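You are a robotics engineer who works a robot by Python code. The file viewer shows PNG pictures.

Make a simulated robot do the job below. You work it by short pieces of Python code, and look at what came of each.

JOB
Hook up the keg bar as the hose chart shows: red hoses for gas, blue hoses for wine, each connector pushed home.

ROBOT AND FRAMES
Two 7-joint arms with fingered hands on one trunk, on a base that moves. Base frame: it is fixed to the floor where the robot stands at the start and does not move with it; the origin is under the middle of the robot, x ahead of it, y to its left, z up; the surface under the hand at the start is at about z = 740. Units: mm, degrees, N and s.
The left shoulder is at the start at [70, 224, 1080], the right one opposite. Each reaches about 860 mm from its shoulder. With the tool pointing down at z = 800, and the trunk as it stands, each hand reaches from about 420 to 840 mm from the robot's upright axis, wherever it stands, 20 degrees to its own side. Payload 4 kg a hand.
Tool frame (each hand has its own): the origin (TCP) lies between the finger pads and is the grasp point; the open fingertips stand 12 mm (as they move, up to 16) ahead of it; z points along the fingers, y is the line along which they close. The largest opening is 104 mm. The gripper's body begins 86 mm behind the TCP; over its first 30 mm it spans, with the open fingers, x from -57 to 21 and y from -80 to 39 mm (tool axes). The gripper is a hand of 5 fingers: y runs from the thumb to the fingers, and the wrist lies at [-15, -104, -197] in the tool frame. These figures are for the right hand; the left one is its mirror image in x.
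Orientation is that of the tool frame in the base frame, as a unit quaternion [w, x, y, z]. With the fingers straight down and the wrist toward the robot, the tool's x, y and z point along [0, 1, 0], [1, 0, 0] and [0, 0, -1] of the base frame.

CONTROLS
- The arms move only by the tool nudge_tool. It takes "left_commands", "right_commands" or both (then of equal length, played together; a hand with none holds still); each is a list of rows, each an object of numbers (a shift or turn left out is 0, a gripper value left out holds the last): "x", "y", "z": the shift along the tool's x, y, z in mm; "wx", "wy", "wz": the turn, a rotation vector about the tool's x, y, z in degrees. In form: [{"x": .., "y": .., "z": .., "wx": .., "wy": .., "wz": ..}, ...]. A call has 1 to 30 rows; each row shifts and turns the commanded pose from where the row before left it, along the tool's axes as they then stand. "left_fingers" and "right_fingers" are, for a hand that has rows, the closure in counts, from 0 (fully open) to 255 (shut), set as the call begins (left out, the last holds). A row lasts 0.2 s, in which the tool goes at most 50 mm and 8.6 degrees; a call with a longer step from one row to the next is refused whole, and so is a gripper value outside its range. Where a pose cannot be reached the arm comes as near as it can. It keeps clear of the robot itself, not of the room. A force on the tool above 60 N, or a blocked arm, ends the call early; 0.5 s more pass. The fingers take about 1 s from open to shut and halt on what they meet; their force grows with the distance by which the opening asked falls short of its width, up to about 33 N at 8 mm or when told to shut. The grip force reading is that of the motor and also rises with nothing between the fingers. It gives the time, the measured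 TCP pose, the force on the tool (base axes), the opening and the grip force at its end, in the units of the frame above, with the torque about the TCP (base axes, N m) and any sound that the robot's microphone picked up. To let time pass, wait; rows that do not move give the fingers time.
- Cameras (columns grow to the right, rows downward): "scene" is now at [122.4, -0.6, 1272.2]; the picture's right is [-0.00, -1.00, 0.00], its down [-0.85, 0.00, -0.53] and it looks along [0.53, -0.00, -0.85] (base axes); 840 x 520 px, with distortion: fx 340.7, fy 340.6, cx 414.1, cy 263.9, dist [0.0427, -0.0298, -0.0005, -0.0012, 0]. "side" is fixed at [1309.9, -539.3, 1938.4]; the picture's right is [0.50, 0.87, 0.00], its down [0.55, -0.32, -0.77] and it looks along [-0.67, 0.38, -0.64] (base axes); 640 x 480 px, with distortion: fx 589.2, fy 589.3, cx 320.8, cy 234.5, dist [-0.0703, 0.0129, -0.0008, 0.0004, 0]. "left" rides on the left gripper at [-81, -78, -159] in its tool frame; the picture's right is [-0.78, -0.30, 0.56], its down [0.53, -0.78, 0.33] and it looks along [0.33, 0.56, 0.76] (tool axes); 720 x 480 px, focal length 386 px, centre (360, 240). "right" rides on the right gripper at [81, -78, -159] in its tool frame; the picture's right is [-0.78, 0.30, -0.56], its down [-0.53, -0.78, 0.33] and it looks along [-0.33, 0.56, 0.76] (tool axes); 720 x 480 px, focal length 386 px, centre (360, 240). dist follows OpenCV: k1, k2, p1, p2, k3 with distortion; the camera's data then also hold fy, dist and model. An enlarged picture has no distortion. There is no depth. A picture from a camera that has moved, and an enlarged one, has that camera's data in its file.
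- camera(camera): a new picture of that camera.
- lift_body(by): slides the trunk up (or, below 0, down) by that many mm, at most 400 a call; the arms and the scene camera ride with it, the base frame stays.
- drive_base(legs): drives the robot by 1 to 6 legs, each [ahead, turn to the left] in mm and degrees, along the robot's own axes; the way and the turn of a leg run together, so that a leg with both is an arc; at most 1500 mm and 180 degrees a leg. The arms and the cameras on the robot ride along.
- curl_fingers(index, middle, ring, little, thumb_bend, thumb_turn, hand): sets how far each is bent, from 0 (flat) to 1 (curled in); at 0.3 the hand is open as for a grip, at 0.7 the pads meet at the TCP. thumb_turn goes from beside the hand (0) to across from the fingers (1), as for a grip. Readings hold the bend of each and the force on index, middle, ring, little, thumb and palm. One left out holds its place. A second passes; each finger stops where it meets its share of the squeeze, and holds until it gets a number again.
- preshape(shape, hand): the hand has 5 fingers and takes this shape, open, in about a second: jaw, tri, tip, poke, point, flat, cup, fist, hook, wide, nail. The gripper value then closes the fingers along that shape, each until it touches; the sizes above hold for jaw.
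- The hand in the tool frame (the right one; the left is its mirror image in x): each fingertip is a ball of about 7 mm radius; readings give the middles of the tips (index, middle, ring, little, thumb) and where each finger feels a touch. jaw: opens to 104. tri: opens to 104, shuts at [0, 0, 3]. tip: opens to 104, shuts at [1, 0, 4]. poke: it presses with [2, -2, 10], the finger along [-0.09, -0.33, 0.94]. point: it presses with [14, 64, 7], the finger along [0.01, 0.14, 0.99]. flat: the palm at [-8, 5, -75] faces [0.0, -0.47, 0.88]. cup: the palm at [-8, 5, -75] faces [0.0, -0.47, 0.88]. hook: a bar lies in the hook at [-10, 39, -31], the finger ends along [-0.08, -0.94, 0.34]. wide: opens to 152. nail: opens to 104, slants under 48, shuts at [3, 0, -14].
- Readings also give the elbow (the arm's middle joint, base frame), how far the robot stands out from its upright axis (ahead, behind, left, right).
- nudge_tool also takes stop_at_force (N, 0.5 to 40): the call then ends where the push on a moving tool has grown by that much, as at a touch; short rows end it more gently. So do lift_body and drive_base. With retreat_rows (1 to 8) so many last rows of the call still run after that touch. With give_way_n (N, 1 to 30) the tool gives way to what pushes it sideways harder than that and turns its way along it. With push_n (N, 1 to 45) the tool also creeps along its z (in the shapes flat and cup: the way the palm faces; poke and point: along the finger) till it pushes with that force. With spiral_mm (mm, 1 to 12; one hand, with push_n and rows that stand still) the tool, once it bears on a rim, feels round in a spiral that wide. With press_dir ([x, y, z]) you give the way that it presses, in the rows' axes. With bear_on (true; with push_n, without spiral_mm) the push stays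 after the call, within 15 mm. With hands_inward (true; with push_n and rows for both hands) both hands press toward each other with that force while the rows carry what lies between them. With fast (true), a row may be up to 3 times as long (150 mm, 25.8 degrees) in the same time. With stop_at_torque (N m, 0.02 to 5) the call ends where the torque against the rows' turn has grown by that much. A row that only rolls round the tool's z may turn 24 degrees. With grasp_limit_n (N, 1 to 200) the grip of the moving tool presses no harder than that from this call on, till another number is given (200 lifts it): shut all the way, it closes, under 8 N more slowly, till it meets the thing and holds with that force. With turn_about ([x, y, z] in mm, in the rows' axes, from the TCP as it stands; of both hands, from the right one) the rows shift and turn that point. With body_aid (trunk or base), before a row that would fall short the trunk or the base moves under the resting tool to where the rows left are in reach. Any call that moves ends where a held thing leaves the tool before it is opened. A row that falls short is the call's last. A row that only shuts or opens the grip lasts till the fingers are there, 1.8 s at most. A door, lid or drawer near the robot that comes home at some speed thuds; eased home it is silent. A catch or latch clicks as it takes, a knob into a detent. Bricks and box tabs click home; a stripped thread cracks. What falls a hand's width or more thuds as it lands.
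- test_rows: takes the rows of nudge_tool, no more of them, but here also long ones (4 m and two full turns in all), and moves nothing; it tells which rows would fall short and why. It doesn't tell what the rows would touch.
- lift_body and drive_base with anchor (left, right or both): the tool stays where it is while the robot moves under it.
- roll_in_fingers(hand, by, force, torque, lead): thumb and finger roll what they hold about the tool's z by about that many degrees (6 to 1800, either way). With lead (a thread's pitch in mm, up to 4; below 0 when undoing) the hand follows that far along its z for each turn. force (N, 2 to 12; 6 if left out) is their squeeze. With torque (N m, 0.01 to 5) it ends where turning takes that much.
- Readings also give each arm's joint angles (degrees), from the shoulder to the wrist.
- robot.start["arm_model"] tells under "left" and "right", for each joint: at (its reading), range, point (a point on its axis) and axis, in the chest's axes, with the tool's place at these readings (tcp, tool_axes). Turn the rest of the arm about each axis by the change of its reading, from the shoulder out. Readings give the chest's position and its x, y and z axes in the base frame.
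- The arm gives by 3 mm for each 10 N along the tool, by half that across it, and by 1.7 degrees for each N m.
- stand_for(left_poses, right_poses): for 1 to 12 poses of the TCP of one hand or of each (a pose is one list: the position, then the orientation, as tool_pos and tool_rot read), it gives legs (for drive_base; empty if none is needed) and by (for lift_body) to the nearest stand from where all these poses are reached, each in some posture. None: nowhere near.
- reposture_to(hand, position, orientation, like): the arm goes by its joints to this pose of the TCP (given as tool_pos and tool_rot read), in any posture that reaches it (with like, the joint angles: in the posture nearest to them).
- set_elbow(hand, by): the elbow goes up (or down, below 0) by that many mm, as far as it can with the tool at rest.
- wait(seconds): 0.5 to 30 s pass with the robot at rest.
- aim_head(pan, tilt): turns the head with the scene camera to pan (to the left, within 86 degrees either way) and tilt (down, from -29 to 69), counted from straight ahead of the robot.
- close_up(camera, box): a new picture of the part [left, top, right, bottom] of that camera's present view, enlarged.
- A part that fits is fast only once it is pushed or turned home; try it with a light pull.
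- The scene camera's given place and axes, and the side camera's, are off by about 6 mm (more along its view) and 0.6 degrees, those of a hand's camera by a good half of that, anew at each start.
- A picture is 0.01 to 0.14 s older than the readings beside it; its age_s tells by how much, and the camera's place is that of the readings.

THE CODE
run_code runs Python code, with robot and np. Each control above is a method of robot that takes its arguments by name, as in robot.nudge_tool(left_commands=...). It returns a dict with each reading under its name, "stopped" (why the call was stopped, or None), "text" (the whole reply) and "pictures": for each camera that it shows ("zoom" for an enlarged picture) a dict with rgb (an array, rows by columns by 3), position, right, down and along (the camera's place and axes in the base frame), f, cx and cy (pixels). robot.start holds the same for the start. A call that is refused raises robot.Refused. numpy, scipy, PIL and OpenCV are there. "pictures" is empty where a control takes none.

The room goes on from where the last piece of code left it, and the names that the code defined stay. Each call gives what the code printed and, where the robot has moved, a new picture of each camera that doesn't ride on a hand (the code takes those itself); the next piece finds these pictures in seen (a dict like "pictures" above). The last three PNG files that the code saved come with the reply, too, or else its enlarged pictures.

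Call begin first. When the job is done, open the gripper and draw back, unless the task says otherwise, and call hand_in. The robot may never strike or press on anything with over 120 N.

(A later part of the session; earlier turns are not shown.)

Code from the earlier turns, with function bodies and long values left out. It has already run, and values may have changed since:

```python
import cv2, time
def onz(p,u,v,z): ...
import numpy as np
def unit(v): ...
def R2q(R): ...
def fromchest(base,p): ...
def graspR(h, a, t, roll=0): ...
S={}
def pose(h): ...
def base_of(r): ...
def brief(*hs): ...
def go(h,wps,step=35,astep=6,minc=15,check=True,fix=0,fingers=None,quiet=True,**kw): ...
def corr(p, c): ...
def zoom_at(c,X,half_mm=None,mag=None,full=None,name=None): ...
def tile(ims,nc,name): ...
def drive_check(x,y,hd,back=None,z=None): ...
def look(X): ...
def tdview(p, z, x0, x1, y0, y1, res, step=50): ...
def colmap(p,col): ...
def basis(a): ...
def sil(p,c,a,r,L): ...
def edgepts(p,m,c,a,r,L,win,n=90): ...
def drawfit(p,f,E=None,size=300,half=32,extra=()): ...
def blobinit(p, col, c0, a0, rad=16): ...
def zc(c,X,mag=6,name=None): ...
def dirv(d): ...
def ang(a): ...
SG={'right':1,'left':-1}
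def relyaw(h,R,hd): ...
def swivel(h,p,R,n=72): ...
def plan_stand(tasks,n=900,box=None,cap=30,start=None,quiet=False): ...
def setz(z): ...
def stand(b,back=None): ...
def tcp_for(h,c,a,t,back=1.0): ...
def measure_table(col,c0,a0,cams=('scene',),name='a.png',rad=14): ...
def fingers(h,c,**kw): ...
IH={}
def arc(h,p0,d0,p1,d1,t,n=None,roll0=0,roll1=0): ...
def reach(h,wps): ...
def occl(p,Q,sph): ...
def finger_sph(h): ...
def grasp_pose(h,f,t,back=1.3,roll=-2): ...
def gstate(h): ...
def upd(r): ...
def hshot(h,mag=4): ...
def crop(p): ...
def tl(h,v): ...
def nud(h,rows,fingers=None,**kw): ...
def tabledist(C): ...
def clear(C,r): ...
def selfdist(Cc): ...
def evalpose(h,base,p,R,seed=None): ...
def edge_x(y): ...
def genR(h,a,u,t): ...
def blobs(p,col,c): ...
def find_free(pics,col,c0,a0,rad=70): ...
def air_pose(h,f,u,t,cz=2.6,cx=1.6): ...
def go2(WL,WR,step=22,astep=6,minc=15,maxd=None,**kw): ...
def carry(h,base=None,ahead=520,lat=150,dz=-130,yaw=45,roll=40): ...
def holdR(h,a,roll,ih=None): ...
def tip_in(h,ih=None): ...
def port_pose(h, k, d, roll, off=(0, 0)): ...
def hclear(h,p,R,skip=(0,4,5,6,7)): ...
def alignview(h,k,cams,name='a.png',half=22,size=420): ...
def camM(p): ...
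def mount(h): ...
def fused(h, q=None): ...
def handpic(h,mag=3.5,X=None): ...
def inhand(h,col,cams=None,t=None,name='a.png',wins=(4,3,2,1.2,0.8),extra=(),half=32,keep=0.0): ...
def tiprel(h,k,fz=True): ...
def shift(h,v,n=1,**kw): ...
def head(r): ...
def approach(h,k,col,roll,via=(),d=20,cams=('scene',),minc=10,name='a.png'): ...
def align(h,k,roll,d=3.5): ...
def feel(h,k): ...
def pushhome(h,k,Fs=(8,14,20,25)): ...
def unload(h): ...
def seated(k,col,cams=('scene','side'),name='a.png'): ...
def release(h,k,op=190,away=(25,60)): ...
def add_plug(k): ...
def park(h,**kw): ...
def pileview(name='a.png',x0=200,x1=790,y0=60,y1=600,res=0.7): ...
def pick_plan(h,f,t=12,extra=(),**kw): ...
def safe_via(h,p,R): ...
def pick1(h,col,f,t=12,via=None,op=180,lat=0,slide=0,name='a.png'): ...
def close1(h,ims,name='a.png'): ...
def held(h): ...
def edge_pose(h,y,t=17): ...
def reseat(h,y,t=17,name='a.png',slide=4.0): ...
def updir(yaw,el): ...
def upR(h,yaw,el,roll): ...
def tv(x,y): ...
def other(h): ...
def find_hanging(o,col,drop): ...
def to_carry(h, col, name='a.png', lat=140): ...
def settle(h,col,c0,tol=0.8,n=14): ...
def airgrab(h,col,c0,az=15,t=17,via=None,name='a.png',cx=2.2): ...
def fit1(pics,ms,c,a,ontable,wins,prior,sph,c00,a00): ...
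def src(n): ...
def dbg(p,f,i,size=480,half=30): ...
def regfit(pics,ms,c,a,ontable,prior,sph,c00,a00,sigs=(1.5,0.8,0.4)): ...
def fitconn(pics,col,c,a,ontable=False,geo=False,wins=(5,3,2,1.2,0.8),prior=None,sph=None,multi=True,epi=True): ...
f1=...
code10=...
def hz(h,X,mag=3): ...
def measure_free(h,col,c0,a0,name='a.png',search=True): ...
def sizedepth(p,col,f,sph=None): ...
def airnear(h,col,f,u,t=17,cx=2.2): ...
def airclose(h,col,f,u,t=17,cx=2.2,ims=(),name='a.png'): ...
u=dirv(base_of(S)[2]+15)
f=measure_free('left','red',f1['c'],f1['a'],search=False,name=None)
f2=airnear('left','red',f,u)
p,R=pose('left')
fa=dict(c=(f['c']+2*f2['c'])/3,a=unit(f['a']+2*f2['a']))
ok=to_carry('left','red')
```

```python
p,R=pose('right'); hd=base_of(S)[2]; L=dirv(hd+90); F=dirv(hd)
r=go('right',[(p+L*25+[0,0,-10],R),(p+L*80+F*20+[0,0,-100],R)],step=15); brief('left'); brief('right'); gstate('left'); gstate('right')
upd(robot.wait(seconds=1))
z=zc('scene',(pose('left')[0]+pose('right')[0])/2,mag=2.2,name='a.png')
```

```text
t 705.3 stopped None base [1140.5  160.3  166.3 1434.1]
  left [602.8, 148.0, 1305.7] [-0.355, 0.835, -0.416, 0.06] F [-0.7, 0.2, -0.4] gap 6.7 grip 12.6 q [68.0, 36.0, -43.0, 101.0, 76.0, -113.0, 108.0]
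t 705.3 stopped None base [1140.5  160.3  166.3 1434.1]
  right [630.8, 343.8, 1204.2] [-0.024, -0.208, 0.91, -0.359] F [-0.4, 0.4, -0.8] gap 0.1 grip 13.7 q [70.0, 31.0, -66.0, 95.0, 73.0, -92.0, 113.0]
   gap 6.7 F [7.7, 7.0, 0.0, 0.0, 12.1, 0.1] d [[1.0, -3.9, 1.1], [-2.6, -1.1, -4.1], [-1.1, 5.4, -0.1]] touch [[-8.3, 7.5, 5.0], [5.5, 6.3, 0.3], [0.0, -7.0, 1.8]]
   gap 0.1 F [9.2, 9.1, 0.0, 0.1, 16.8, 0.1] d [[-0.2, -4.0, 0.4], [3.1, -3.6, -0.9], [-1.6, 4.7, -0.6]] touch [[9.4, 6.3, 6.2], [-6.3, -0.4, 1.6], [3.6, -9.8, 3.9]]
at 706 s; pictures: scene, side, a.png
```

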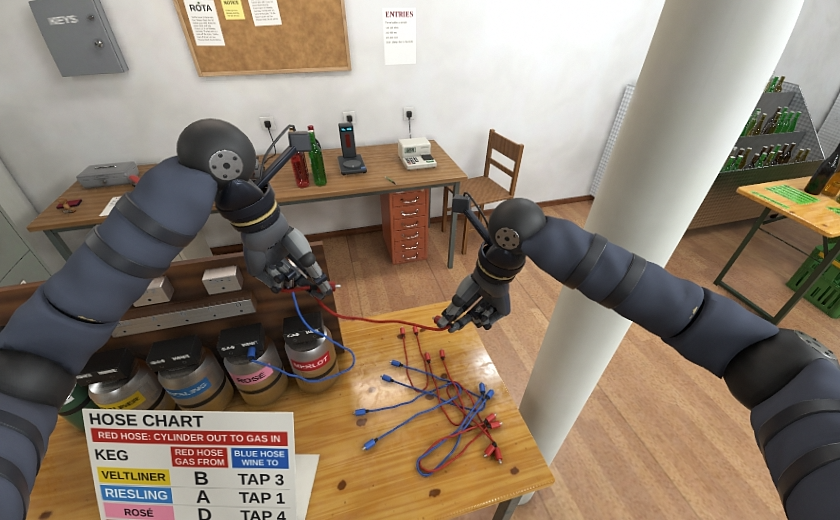

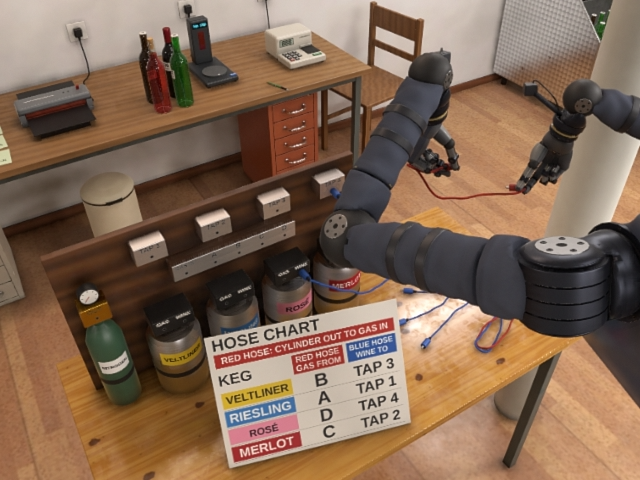

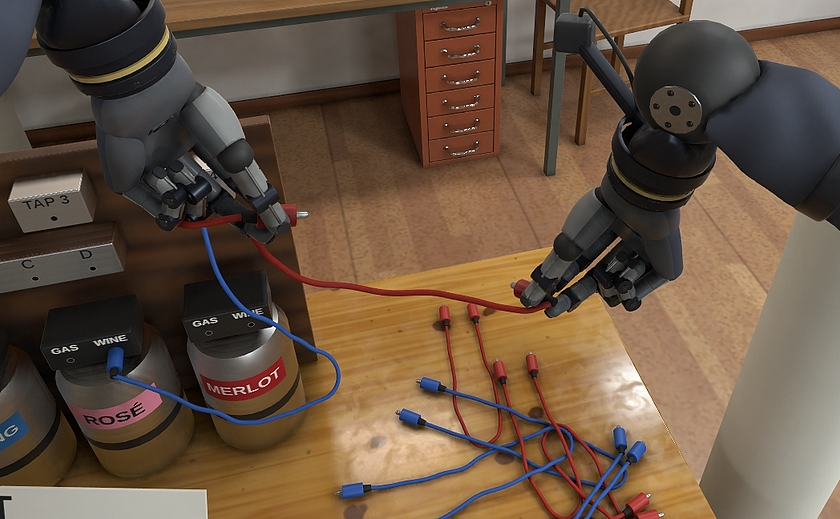

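```python
ims=[crop(hshot('left')),crop(hshot('right'))]
pl_,Rl=pose('left'); p,R=pose('right')
tgt=pl_+[0,0,-250]-L*110+F*10
r=go('right',[(tgt,R)],step=12,stop_at_force=2.5); brief('left'); brief('right'); gstate('left'); gstate('right')
upd(robot.wait(seconds=1))
ims+=[crop(hshot('left')),crop(hshot('right'))]; tile(ims,2,'b.png')
z=zc('scene',pose('left')[0]+[0,30,-50],mag=3,name='a.png')
```

```text
t 713.6 stopped None base [1140.4  161.5  166.3 1435.1]
  left [603.1, 148.0, 1305.7] [-0.355, 0.835, -0.416, 0.061] F [0.0, -1.0, -0.1] gap 6.7 grip 12.5 q [68.0, 36.0, -43.0, 101.0, 76.0, -113.0, 108.0]
t 713.6 stopped None base [1140.4  161.5  166.3 1435.1]
  right [617.7, 258.3, 1055.7] [-0.024, -0.208, 0.91, -0.359] F [0.1, 0.2, 0.1] gap 0.1 grip 14.4 q [59.0, 18.0, -75.0, 83.0, 59.0, -79.0, 115.0]
   gap 6.7 F [7.7, 6.7, 0.0, 0.0, 12.0, 0.0] d [[0.4, -4.8, 0.6], [-2.5, -1.9, -4.6], [-1.4, 5.7, 0.8]] touch [[-8.9, 6.6, 4.5], [5.6, 5.5, -0.2], [-0.1, -6.6, 2.7]]
   gap 0.1 F [9.3, 8.5, 0.0, 0.0, 16.2, 0.1] d [[0.1, -3.2, 0.3], [3.2, -3.5, -2.1], [-1.3, 4.4, -0.6]] touch [[9.7, 7.1, 6.1], [-6.0, 0.4, 1.0], [3.9, -10.1, 3.9]]
at 715 s; pictures: scene, side, b.png, a.png
```

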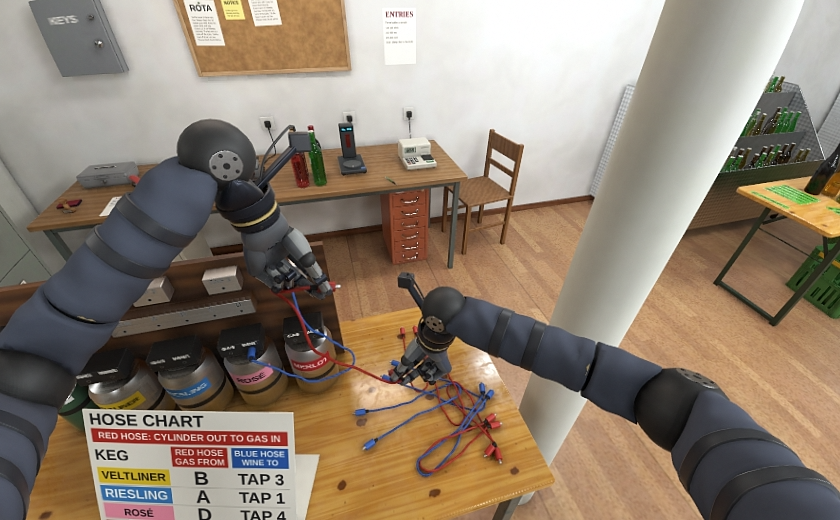

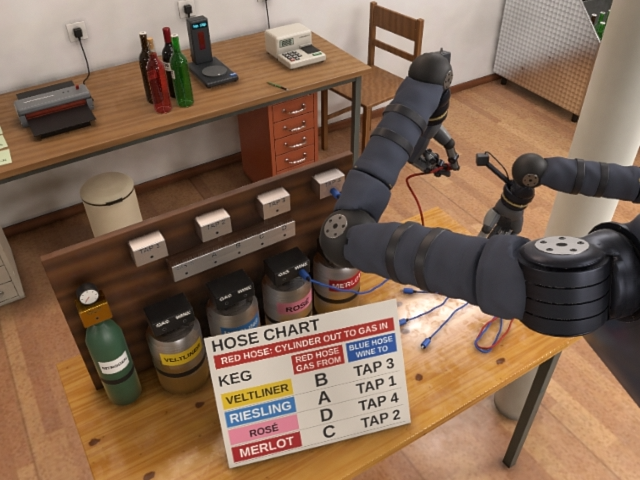

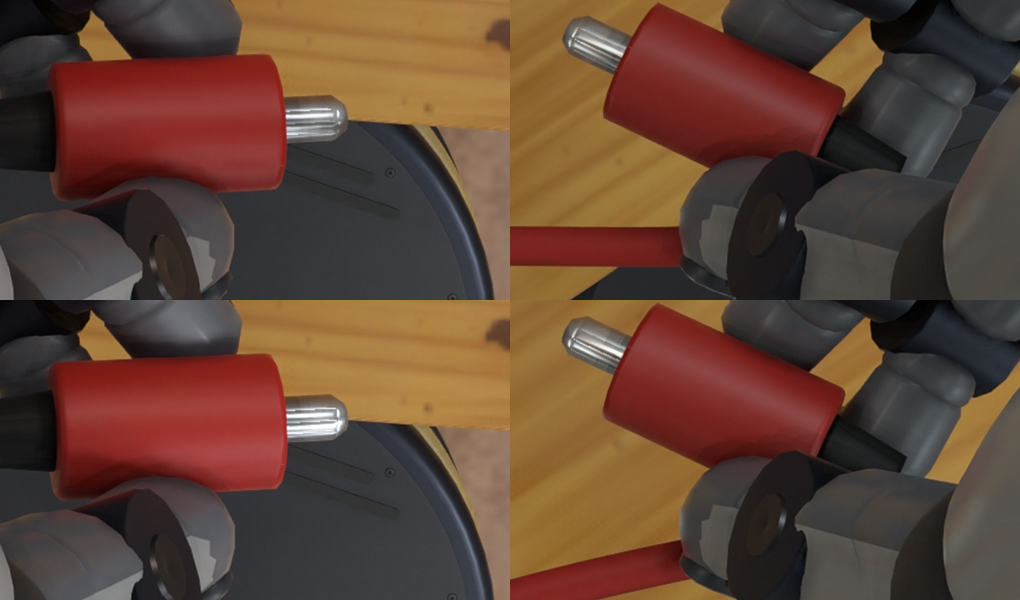

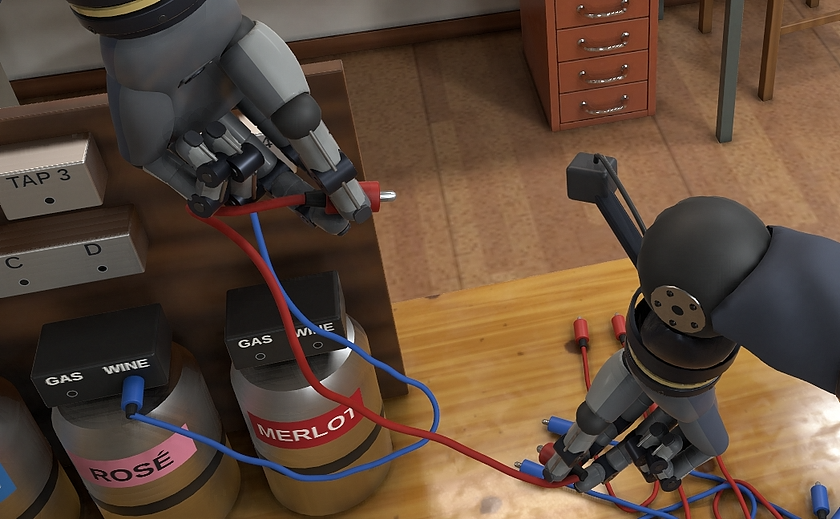

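```python
IH['left']=(np.array([-2.3,-0.8,1.2]),unit([-np.cos(0.6),0,np.sin(0.6)]))
fl=inhand('left','red'); print(S['left_fingertips'])
```

```text
left c [-4.21  0.36  0.66] tilt 40.1 yaw -13.2 tip [-20.55  -4.65  14.44] [60, 27] (0.2, 0.061, 0.24, [0.1])
[[-9.3, 11.4, 3.9], [8.1, 7.4, 4.4], [25.1, -4.9, -66.0], [36.9, -6.2, -70.2], [1.3, -12.3, 1.9]]
at 715 s; pictures: a.png
```

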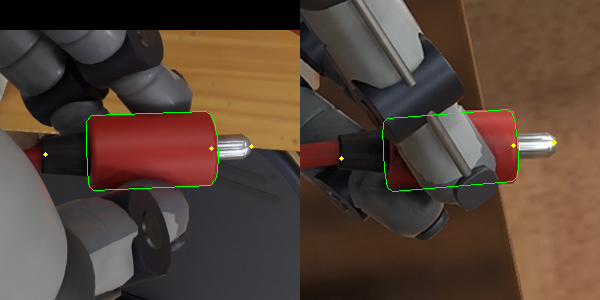

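```python
b=base_of(S)
IH['left']=(IH['left'][0],IH['left'][1])
ihd=(np.array([-2.2,0,2.6]),np.array([-np.cos(0.45),0,np.sin(0.45)]))
Rl=holdR('left',updir(hd-90,40),10,ih=ihd); pl_=np.array([630,310,1470.])
print(evalpose('left',b,pl_,Rl), Rl@IH['left'][1])
p,R=pose('right')
go2([(pl_,Rl)],[(np.array([625,330,1130.]),R)],minc=25,step=15); brief('left'); brief('right'); gstate('left')
look([625,300,1250])
```

```text
(40.722936364162905, array([ 74.21,  34.75, -47.87, 108.28,  77.91, -59.07,  89.51])) [0.46 0.76 0.45]
t 718.4 stopped None base [1140.8  159.8  166.3 1436.2]
  left [631.2, 309.8, 1469.6] [0.478, -0.51, 0.663, 0.267] F [-0.3, -0.6, 0.2] gap 6.8 grip 13.0 q [67.0, 28.0, -38.0, 108.0, 72.0, -68.0, 88.0]
t 718.4 stopped None base [1140.8  159.8  166.3 1436.2]
  right [624.9, 329.5, 1129.9] [-0.024, -0.207, 0.91, -0.358] F [0.4, 0.1, -0.4] gap 0.1 grip 14.4 q [64.0, 28.0, -70.0, 91.0, 67.0, -85.0, 112.0]
   gap 6.8 F [7.7, 5.8, 0.1, 0.0, 11.7, 0.0] d [[1.4, -4.3, 1.2], [-3.3, -1.6, -4.6], [-1.5, 5.8, 0.7]] touch [[-7.9, 7.1, 5.1], [4.8, 5.8, -0.2], [-0.2, -6.5, 2.6]]
at 719 s; pictures: scene, side
```

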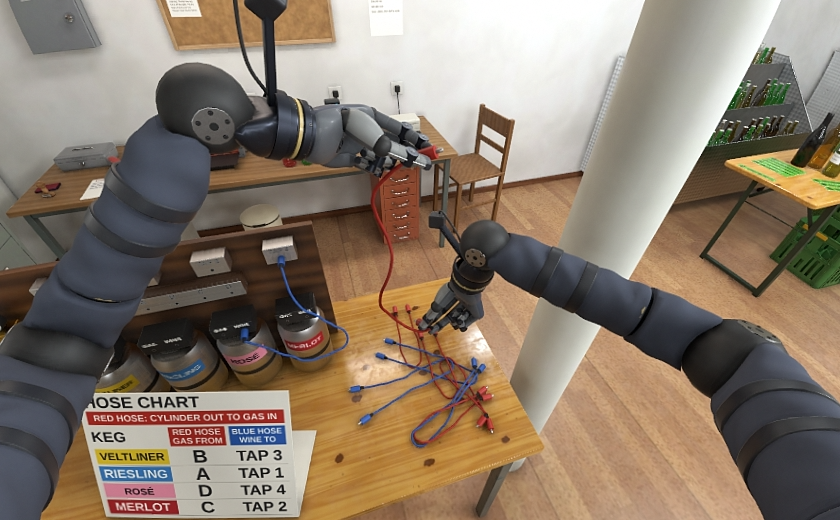

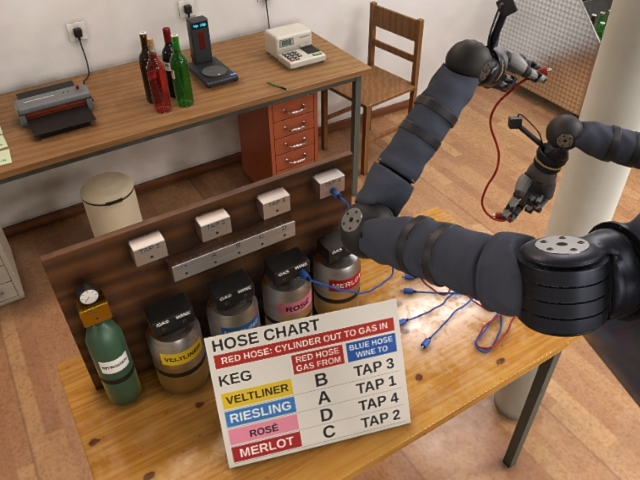

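```python
p,R=pose('right')
R2=graspR('right',updir(hd+60,-35),16,0)
print(evalpose('right',b,np.array([620,275,1085.]),R2))
r=go('right',[(np.array([620,285,1085.]),R)],step=10,stop_at_force=2); print(head(r),S['right_force'])
fingers('right',120); IH.pop('right',None)
p,R=pose('right'); r=go('right',[(p+[0,0,20]-L*40,R),(p+[0,0,50]-L*130,R)],step=15)
upd(robot.wait(seconds=4)); look([620,260,1100]); gstate('left')
```

```text
(7.314128402792214, array([  72.8 ,   -3.69,  -96.41,   71.6 ,   44.  , -106.85,   99.24]))
[] [0.2, 0.4, 0.0]
   gap 6.8 F [7.7, 5.9, 0.1, 0.0, 11.6, 0.0] d [[1.3, -4.6, 0.8], [-1.2, -0.7, -6.0], [-1.7, 5.6, 0.0]] touch [[-8.0, 6.8, 4.7], [6.9, 6.7, -1.6], [-0.4, -6.7, 1.9]]
at 732 s; pictures: scene, side
```

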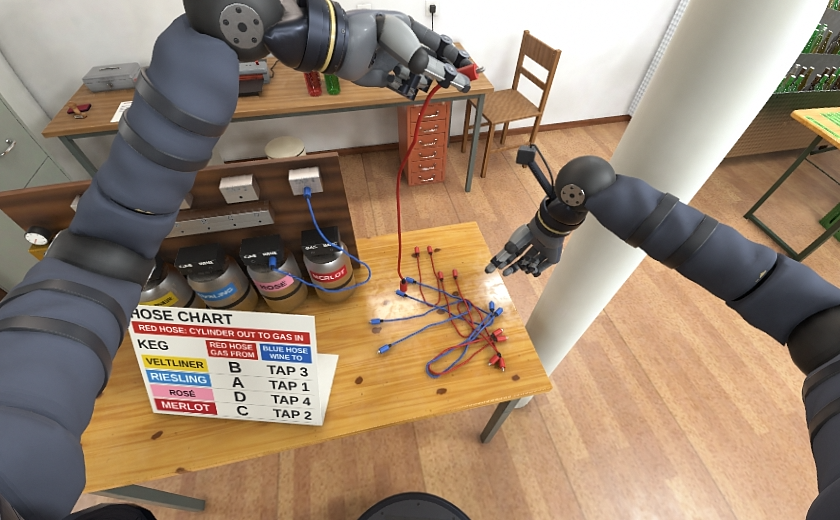

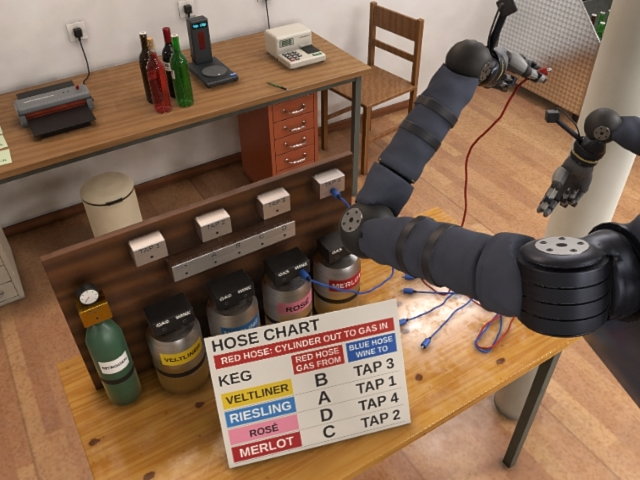

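```python
code10+=r'''
def airpre(h,col,c0,az=15,t=17,via=None):
    hd=base_of(S)[2]; u=dirv(hd-SG[h]*az); R=genR(h,[0,0,-1],u,t); fingers(h,150)
    if via is None: via=[(c0-u*30+dirv(hd-SG[h]*90)*150+[0,0,130],graspR(h,dirv(hd+SG[h]*70),16,0))]
    go(h,list(via)+[(c0-u*75-R[:,1]*22+[0,0,5],R)],minc=25); look(c0); settle(h,col,c0)
    return u,measure_free(h,col,c0,[0,0,-1],name=None)
'''
open('/workdir/runs/start0/lib10.py','w').write(code10); exec(code10)
q=zc('scene',[620,250,1030],mag=3); B=blobs(q,'red',np.array([620,250,1030.])); print([onz(q,*b_,1030) for b_ in B])
c0=min([onz(q,*b_,1030) for b_ in B],key=lambda X:np.linalg.norm(X-[615,240,1030])); print(c0)
u,f=airpre('right','red',c0); tile(f['ims'],2,'a.png'); brief('right')
```

```text
[array([ 488.28,  286.2 , 1030.  ]), array([ 571.16,  357.71, 1030.  ]), array([ 571.56,  324.3 , 1030.  ]), array([ 526.61,   87.67, 1030.  ]), array([ 570.79,  228.05, 1030.  ]), array([ 737.26,  404.9 , 1030.  ]), array([ 659.22,  -31.79, 1030.  ]), array([ 676.45,   31.01, 1030.  ]), array([ 672.51,  -11.35, 1030.  ]), array([ 750.22,  384.69, 1030.  ]), array([ 786.18,  384.19, 1030.  ])]
[ 570.79  228.05 1030.  ]
settled after 2
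free [ 591.58  246.66 1040.56] [-0.1   0.03 -1.  ] [16, 68] (0.29, 0.178, 0.22, [-2.3]) dz 0
t 746.2 stopped None base [1140.7  160.8  166.3 1437.3]
  right [648.25723621439, 213.46076219222124, 1035.3115034580646] [-0.1450944947793879, 0.7775996913317741, -0.2005723368579976, -0.5779766823261694] F [-0.3, 0.7, 0.7] gap 43.2 grip 0.1 q [55.0, 10.0, -117.0, 96.0, -32.0, -76.0, 32.0]
at 746 s; pictures: scene, side, a.png
```

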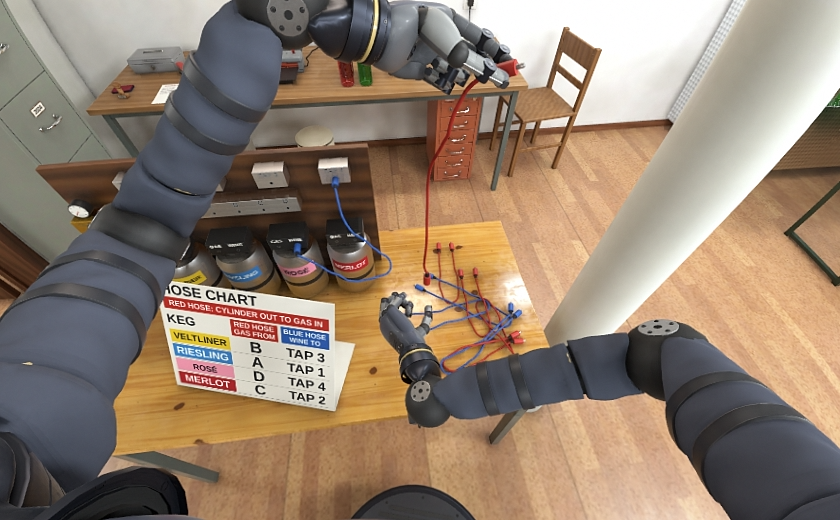

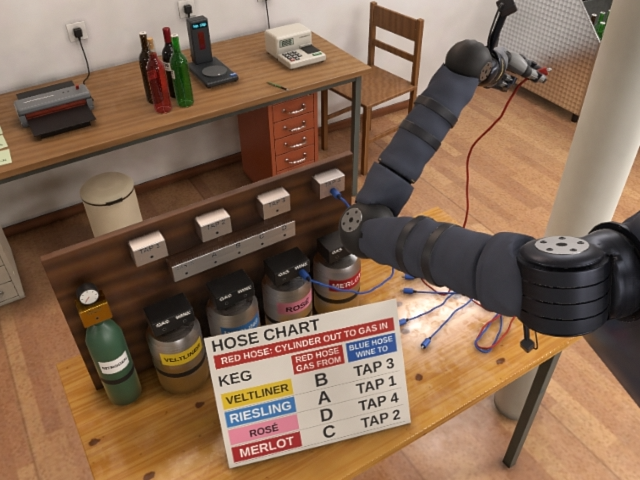

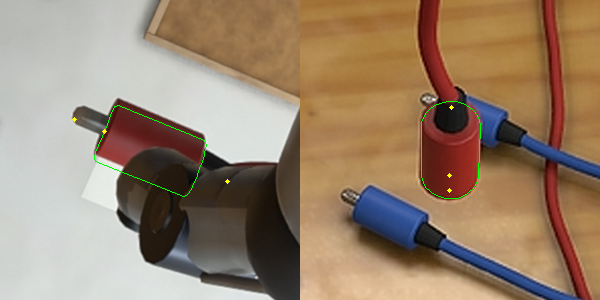

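```python
f['a']=unit([0,0,-1.]); f2=airnear('right','red',f,u); tile(f2['ims'],2,'a.png')
p,R=pose('right'); print(R.T@(f2['c']-p),R.T@f2['a'])
```

```text
settled after 2
free [ 591.4   244.9  1041.25] [-0.05  0.01 -1.  ] [66, 57] (0.29, 0.158, 0.27, [-0.7]) dz 6.7
[-0.8   0.55 15.41] [0.94 0.01 0.34]
at 750 s; pictures: scene, side, a.png
```

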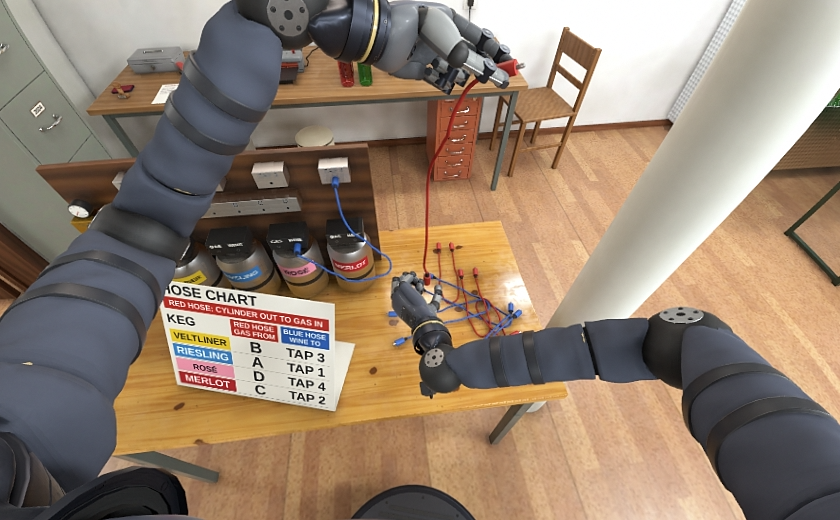

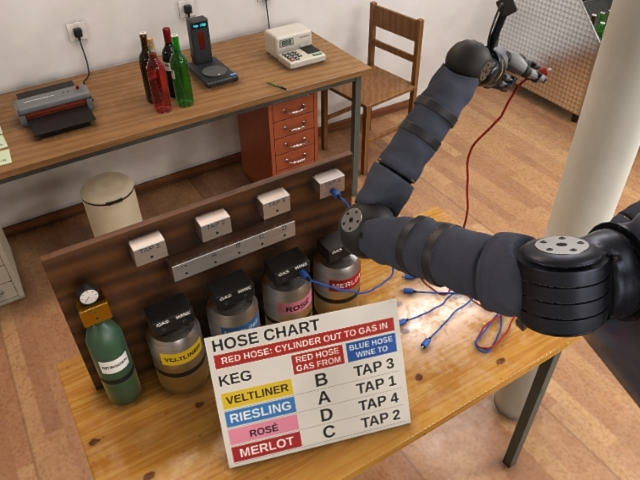

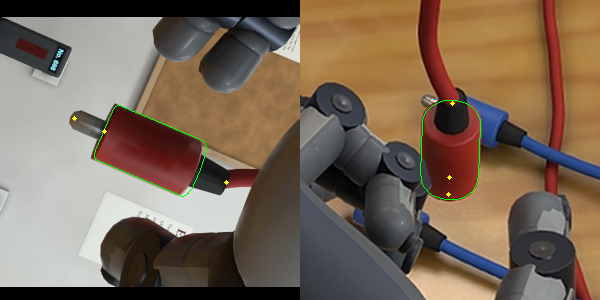

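```python
for t in (12,15,20):
    tt=np.radians(t); IH['right']=(np.array([1.5,-1,3.]),np.array([np.cos(tt),0,np.sin(tt)]))
    print(t,[(ro,hclear('right',*port_pose('right','D',-8.7,ro))) for ro in (20,40)])
ok=airclose('right','red',f2,u,t=15,cx=1.6); print(ok); brief('right'); gstate('left')
```

```text
12 [(20, {'bar': (9, 3), 'chart': (183, 12), 'plugs': (58, 14)}), (40, {'bar': (8, 3), 'chart': (182, 12), 'plugs': (48, 18)})]
15 [(20, {'bar': (11, 1), 'chart': (181, 12), 'plugs': (58, 14)}), (40, {'bar': (11, 1), 'chart': (179, 12), 'plugs': (50, 18)})]
20 [(20, {'bar': (13, 1), 'chart': (177, 13), 'plugs': (59, 14)}), (40, {'bar': (13, 1), 'chart': (174, 17), 'plugs': (54, 18)})]
   gap 5.4 F [7.9, 10.1, 0.0, 0.0, 18.3, 0.1] d [[-0.5, -5.0, 2.4], [-0.3, -3.9, -1.5], [-1.0, 5.9, 0.9]] touch [[8.6, 2.2, 6.3], [-11.8, 2.1, 2.6], [-0.7, -12.0, 3.8]]
False
t 755.4 stopped None base [1140.7  160.8  166.3 1437.3]
  right [593.2, 240.3, 1042.4] [-0.153, 0.753, -0.195, -0.61] F [0.1, -0.3, 0.5] gap 5.4 grip 18.1 q [58.0, 11.0, -115.0, 88.0, -36.0, -69.0, 34.0]
   gap 6.8 F [7.8, 5.8, 0.1, 0.0, 11.4, 0.0] d [[0.9, -5.0, 1.3], [-3.1, -1.3, -4.7], [-1.4, 6.1, 0.0]] touch [[-8.4, 6.4, 5.2], [5.0, 6.1, -0.3], [-0.1, -6.2, 1.9]]
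at 756 s; pictures: scene, side, a.png
```

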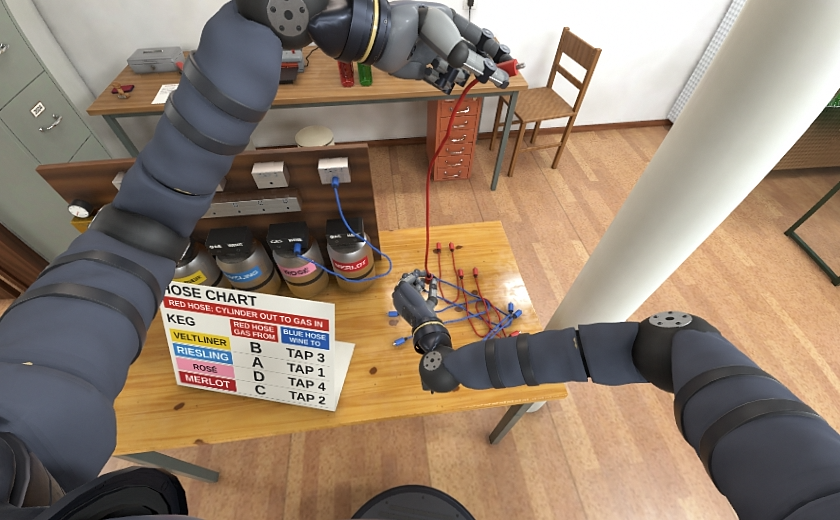

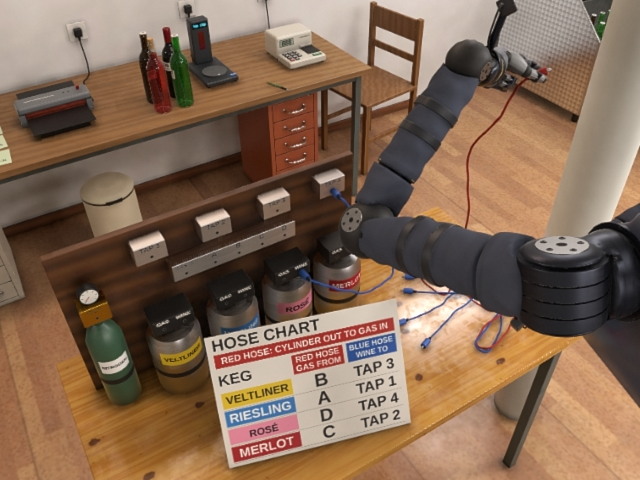

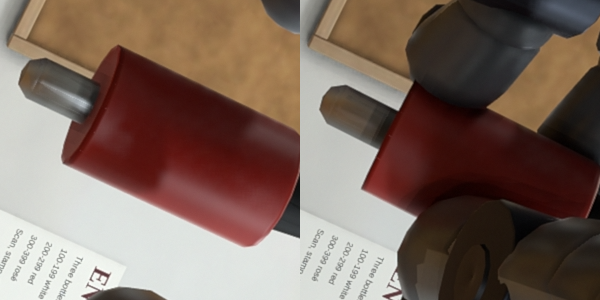

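```python
nud('right',[{}]*4); gstate('right'); print(S['right_fingertips'])
IH['right']=(np.array([1.6,-4.5,3.5]),IH['right'][1])
fr=inhand('right','red')
```

```text
gap 4.8 F [6.3, 13.7, 0.0, 0.1, 18.6, 0.0] d [[-1.6, -4.5, 1.4], [0.6, -3.4, -0.7], [-1.1, 6.2, 1.1]] touch [[6.7, 1.1, 5.2], [-6.9, 4.5, 3.3], [-2.7, -11.4, 3.6]]
[[8.3, 5.6, 3.8], [-7.5, 7.9, 4.0], [-24.6, -4.5, -64.7], [-37.2, -4.6, -71.7], [-1.6, -17.6, 2.5]]
right c [-0.39 -4.96  5.87] tilt 26.6 yaw -3.3 tip [19.21 -6.22 15.68] [35, 30] (0.22, 0.108, 0.09, [1.0])
at 757 s; pictures: scene, side, a.png
```

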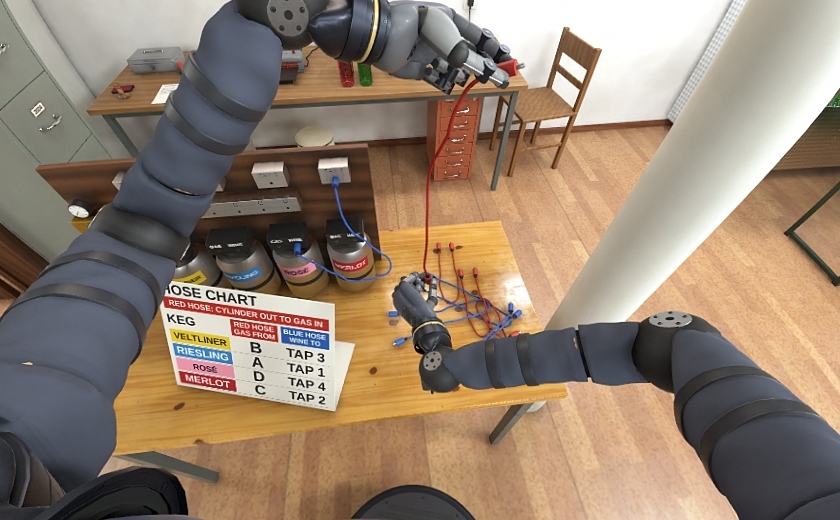

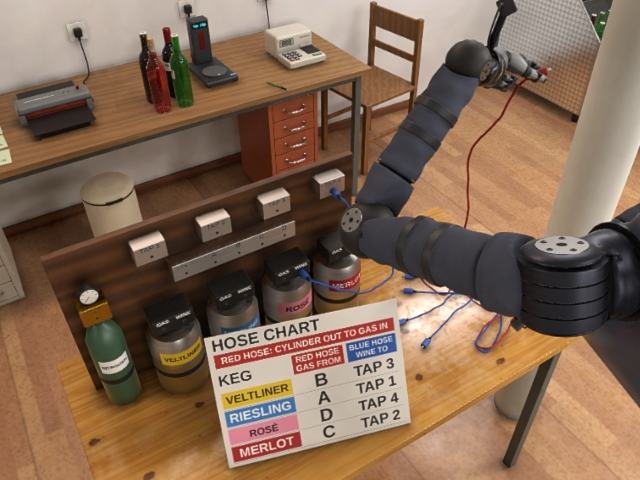

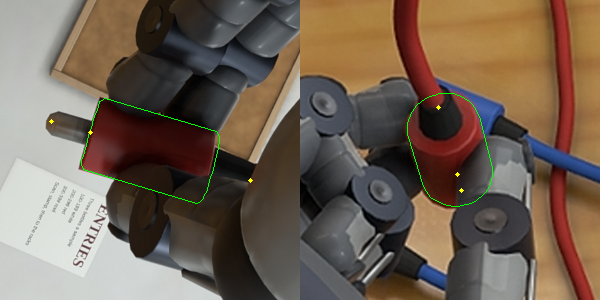

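```python
p,R=pose('right'); r=nud('right',[{}]*4,170); print(S['right_finger_gap'],S['right_fingertips'])
dn=unit(R[:,2]*[1,1,0]); go('right',[(p-dn*8,R)],step=6); settle('right','red',f2['c'],n=8)
f3=measure_free('right','red',f2['c'],f2['a'],search=False); p,R=pose('right'); print(R.T@(f3['c']-p),R.T@f3['a'])
```

```text
34.1 [[7.8, 24.0, 4.2], [-9.3, 25.2, 4.5], [-25.0, -9.4, -55.9], [-36.7, -8.9, -62.3], [-0.5, -26.2, 3.0]]
settled after 2
free [ 591.56  245.05 1041.64] [-0.06  0.02 -1.  ] [34, 60] (0.29, 0.174, 0.27, [-0.8]) dz 7.4
[-2.77 -2.24 10.62] [0.96 0.01 0.26]
at 762 s; pictures: scene, side, a.png
```

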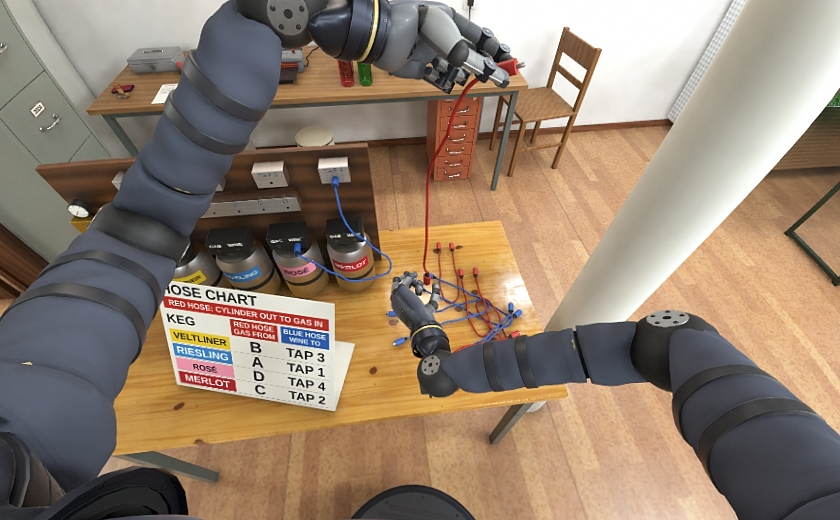

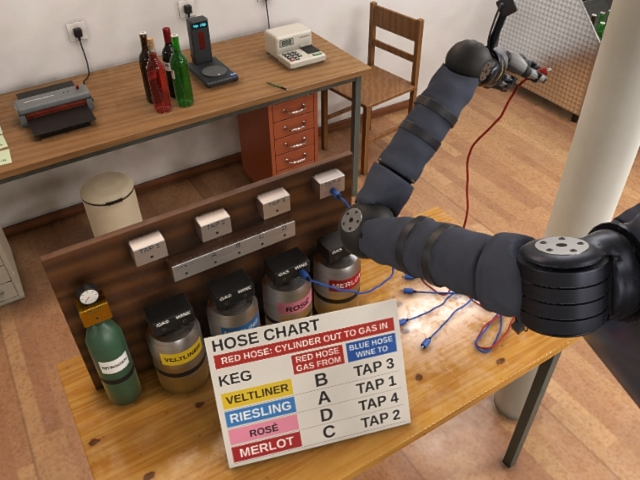

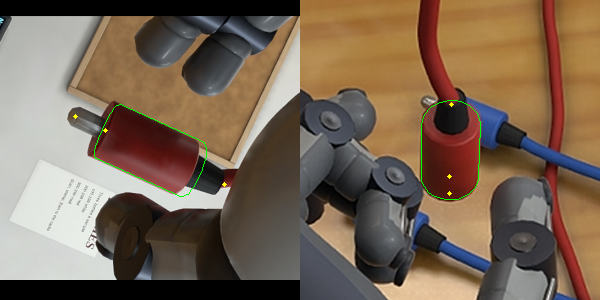

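```python
code10+=r'''
CZ={'left':2.8,'right':1.0}
def airclose(h,col,f,u,t=15,cx=1.8,cz=None,ims=(),name='a.png'):
    p,R=air_pose(h,f,u,t,cx=cx,cz=CZ[h] if cz is None else cz); ims=list(ims)
    go(h,[(p,R)],step=6); nud(h,[{}]*4,198); g0=S[h+'_finger_gap']; ims.append(crop(hshot(h)))
    r=nud(h,[{}]*10,255,grasp_limit_n=18); print('pre gap',g0); gstate(h); nud(h,[{}]*4); gstate(h)
    ims.append(crop(hshot(h))); tile(ims,2,name)
    tt=np.radians(t+3); IH[h]=(np.array([SG[h]*cx,-1.0,2.6]),np.array([SG[h]*np.cos(tt),0,np.sin(tt)]))
    return held(h)
'''
open('/workdir/runs/start0/lib10.py','w').write(code10); exec(code10)
fa=dict(c=(f2['c']+f3['c'])/2,a=unit(f2['a']+f3['a']))
ok=airclose('right','red',fa,u,t=14,name='b.png'); print(ok,S['right_fingertips']); fr=inhand('right','red')
```

```text
pre gap 22.0
   gap 11.0 F [8.4, 7.3, 0.1, 0.0, 15.9, 0.0] d [[0.2, -4.7, -1.4], [1.9, -3.7, -2.1], [0.9, 5.4, -0.4]] touch [[8.2, 8.7, 3.4], [-8.7, 8.3, 1.5], [0.6, -6.6, 1.9]]
   gap 11.0 F [8.4, 7.3, 0.0, 0.0, 15.9, 0.0] d [[0.5, -4.4, -0.5], [1.3, -3.5, -2.6], [0.3, 4.9, 0.3]] touch [[8.5, 9.0, 4.3], [-9.3, 8.5, 1.0], [0.0, -7.1, 2.6]]
True [[8.0, 13.4, 4.8], [-10.6, 12.0, 3.6], [-25.4, -4.4, -66.6], [-37.1, -6.5, -71.2], [-0.3, -12.0, 2.3]]
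right c [ 1.47 -1.03 -1.41] tilt 54.9 yaw 19.1 tip [13.38  6.16 15.56] [40, 21] (0.37, 0.203, 0.53, [3.1])
at 768 s; pictures: scene, side, b.png, a.png
```

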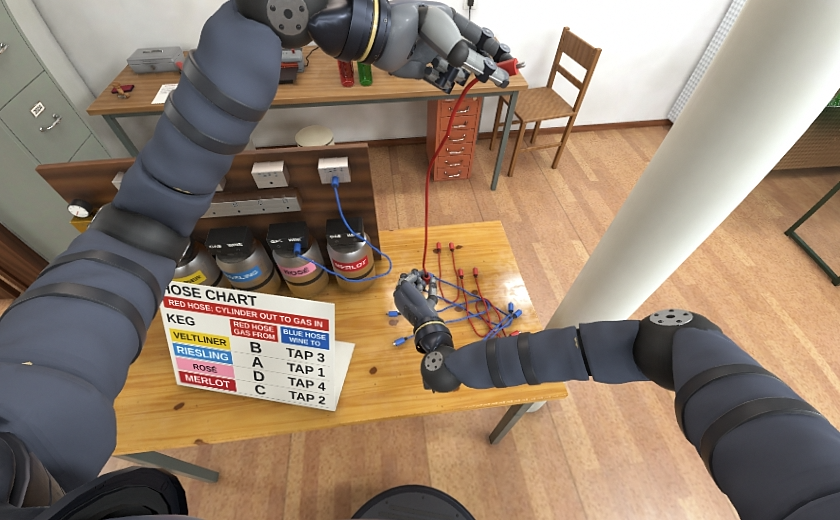

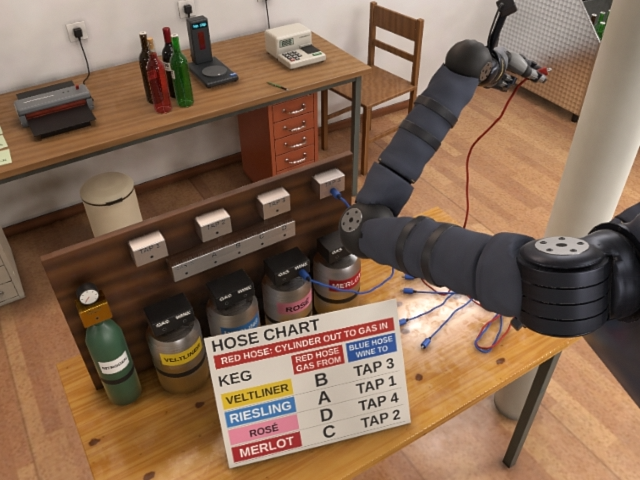

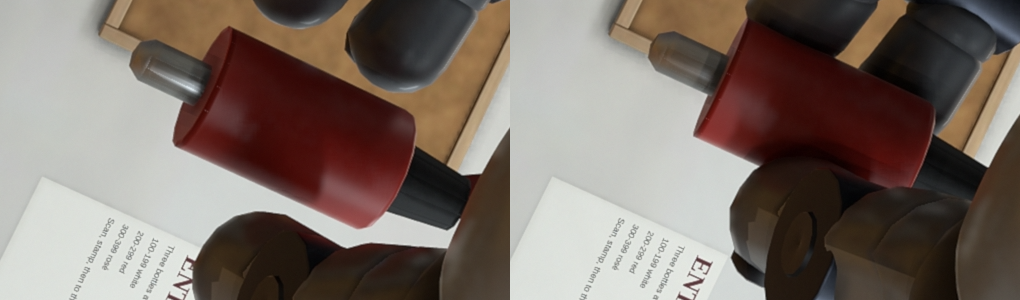

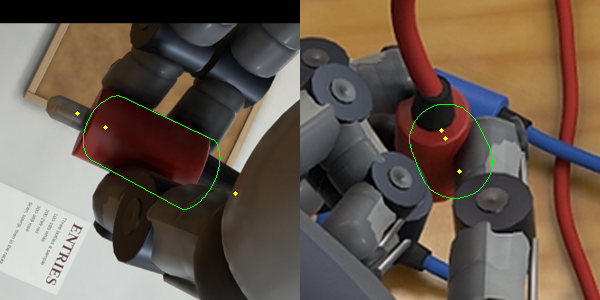

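```python
tt=np.radians(18); IH['right']=(np.array([1.8,0,2.2]),np.array([np.cos(tt),0,np.sin(tt)]))
b=base_of(S); hd=b[2]
def cp(h,ahead,lat,dz,yaw,el,roll,t=17):
    # lat: toward the hand's own side; yaw: pin turned inward
    b=base_of(S); return fromchest(b,[ahead,-SG[h]*lat,dz]),graspR(h,updir(b[2]+SG[h]*yaw,el),t,SG[h]*roll)
for a in [(520,110,-130,45,0,40),(520,110,-130,25,0,40),(520,110,-130,25,10,40),(560,110,-130,20,0,40),(600,110,-170,20,0,40),(640,130,-200,35,10,35),(640,130,-240,35,0,35),(490,60,-135,70,0,0),(490,60,-135,70,0,20)]:
    e=evalpose('right',b,*cp('right',*a)); print(a,round(e[0]),e[1].round(0))
print(fromchest(b,[640,130,-240]))
```

```text
(520, 110, -130, 45, 0, 40) 40 [ 113.   43. -107.  102.  106.  -72.  112.]
(520, 110, -130, 25, 0, 40) 34 [ 119.   42. -113.  107.  103.  -70.  137.]
(520, 110, -130, 25, 10, 40) 30 [ 91.  49. -79. 115.  81. -81. 142.]
(560, 110, -130, 20, 0, 40) 34 [ 116.   38. -111.   99.  102.  -71.  138.]
(600, 110, -170, 20, 0, 40) 38 [ 105.   36. -105.   90.   96.  -72.  134.]
(640, 130, -200, 35, 10, 35) 51 [ 93.  40. -95.  86.  84. -64. 114.]
(640, 130, -240, 35, 0, 35) 44 [  93.   33. -100.   77.   88.  -70.  110.]
(490, 60, -135, 70, 0, 0) 24 [101.  36. -91. 125.  60. -88. 116.]
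(490, 60, -135, 70, 0, 20) 36 [ 119.   35. -111.  113.   91.  -66.  106.]
[ 486.64  185.82 1193.8 ]
at 768 s; pictures: none, as the robot has not moved
```

```python
code10+=r'''
def cp(h,ahead,lat,dz,yaw,el,roll,t=17):
    b=base_of(S); return fromchest(b,[ahead,-SG[h]*lat,dz]),graspR(h,updir(b[2]+SG[h]*yaw,el),t,SG[h]*roll)
def g2(h,Wh,Wo,**kw):
    W={h:Wh,other(h):Wo}; return go2(W['left'],W['right'],**kw)
def held(h):
    F=S[h+'_finger forces']; return F[0]>1.5 and F[1]>1.5 and F[4]>3 and S[h+'_finger_gap']>4
def carry1(h):
    o=other(h); b=base_of(S); ph,Rh=pose(h)
    return g2(h,[(fromchest(b,[530,-SG[h]*20,0])*[1,1,0]+[0,0,ph[2]+30],Rh),(fromchest(b,[500,-SG[h]*50,-270]),Rh)],[cp(o,600,80,-70,60,30,25),cp(o,635,125,-200,35,10,35)],minc=25,step=15)
def carry2(h):
    o=other(h)
    return g2(h,[cp(h,500,70,-140,70,0,10),cp(h,530,100,-120,35,0,40)],[cp(o,635,125,-230,35,0,35),cp(o,560,110,-190,30,0,40)],minc=25,step=15,astep=5)
def carry3(h,col,name='a.png'):
    o=other(h); b=base_of(S)
    g2(h,[cp(h,540,105,-130,30,0,40)],[cp(o,540,105,-130,30,0,40)],minc=25,step=15); gstate('left'); gstate('right'); look(fromchest(b,[540,0,-130]))
    fl=inhand('left',col,name=None); fr=inhand('right',col,name=None); tile(fl['ims']+fr['ims'],4,name)
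    return held('left') and held('right')
'''
open('/workdir/runs/start0/lib10.py','w').write(code10); exec(code10)
r=carry1('right'); brief('left'); brief('right'); gstate('left'); gstate('right'); look((pose('left')[0]+pose('right')[0])/2)
z=zc('scene',(pose('left')[0]+pose('right')[0])/2,mag=2,name='a.png')
```

```text
t 773.3 stopped None base [1141.1  159.7  166.3 1436.2]
  left [488.9, 191.4, 1233.3] [-0.364, 0.852, -0.367, -0.077] F [0.5, -0.2, 0.2] gap 6.8 grip 12.4 q [64.0, 32.0, -51.0, 87.0, 59.0, -89.0, 107.0]
t 773.3 stopped None base [1141.1  159.7  166.3 1436.2]
  right [666.6, 326.6, 1163.6] [-0.151, 0.749, -0.195, -0.615] F [-0.6, 0.1, -0.8] gap 10.7 grip 18.0 q [69.0, 33.0, -116.0, 124.0, -33.0, -77.0, 24.0]
   gap 6.8 F [7.7, 5.2, 0.0, 0.0, 11.1, 0.0] d [[1.2, -4.6, 0.9], [-3.6, -1.1, -4.3], [-0.9, 5.2, 0.0]] touch [[-8.1, 6.8, 4.8], [4.4, 6.2, -1.2], [0.4, -7.1, 1.9]]
   gap 10.7 F [8.5, 7.9, 0.0, 0.0, 16.5, 0.0] d [[-0.2, -5.0, 0.3], [1.2, -3.6, -1.5], [-0.2, 5.4, 0.2]] touch [[9.2, 7.8, 4.0], [-9.4, 8.4, 2.1], [-0.5, -6.6, 2.5]]
at 774 s; pictures: scene, side, a.png
```

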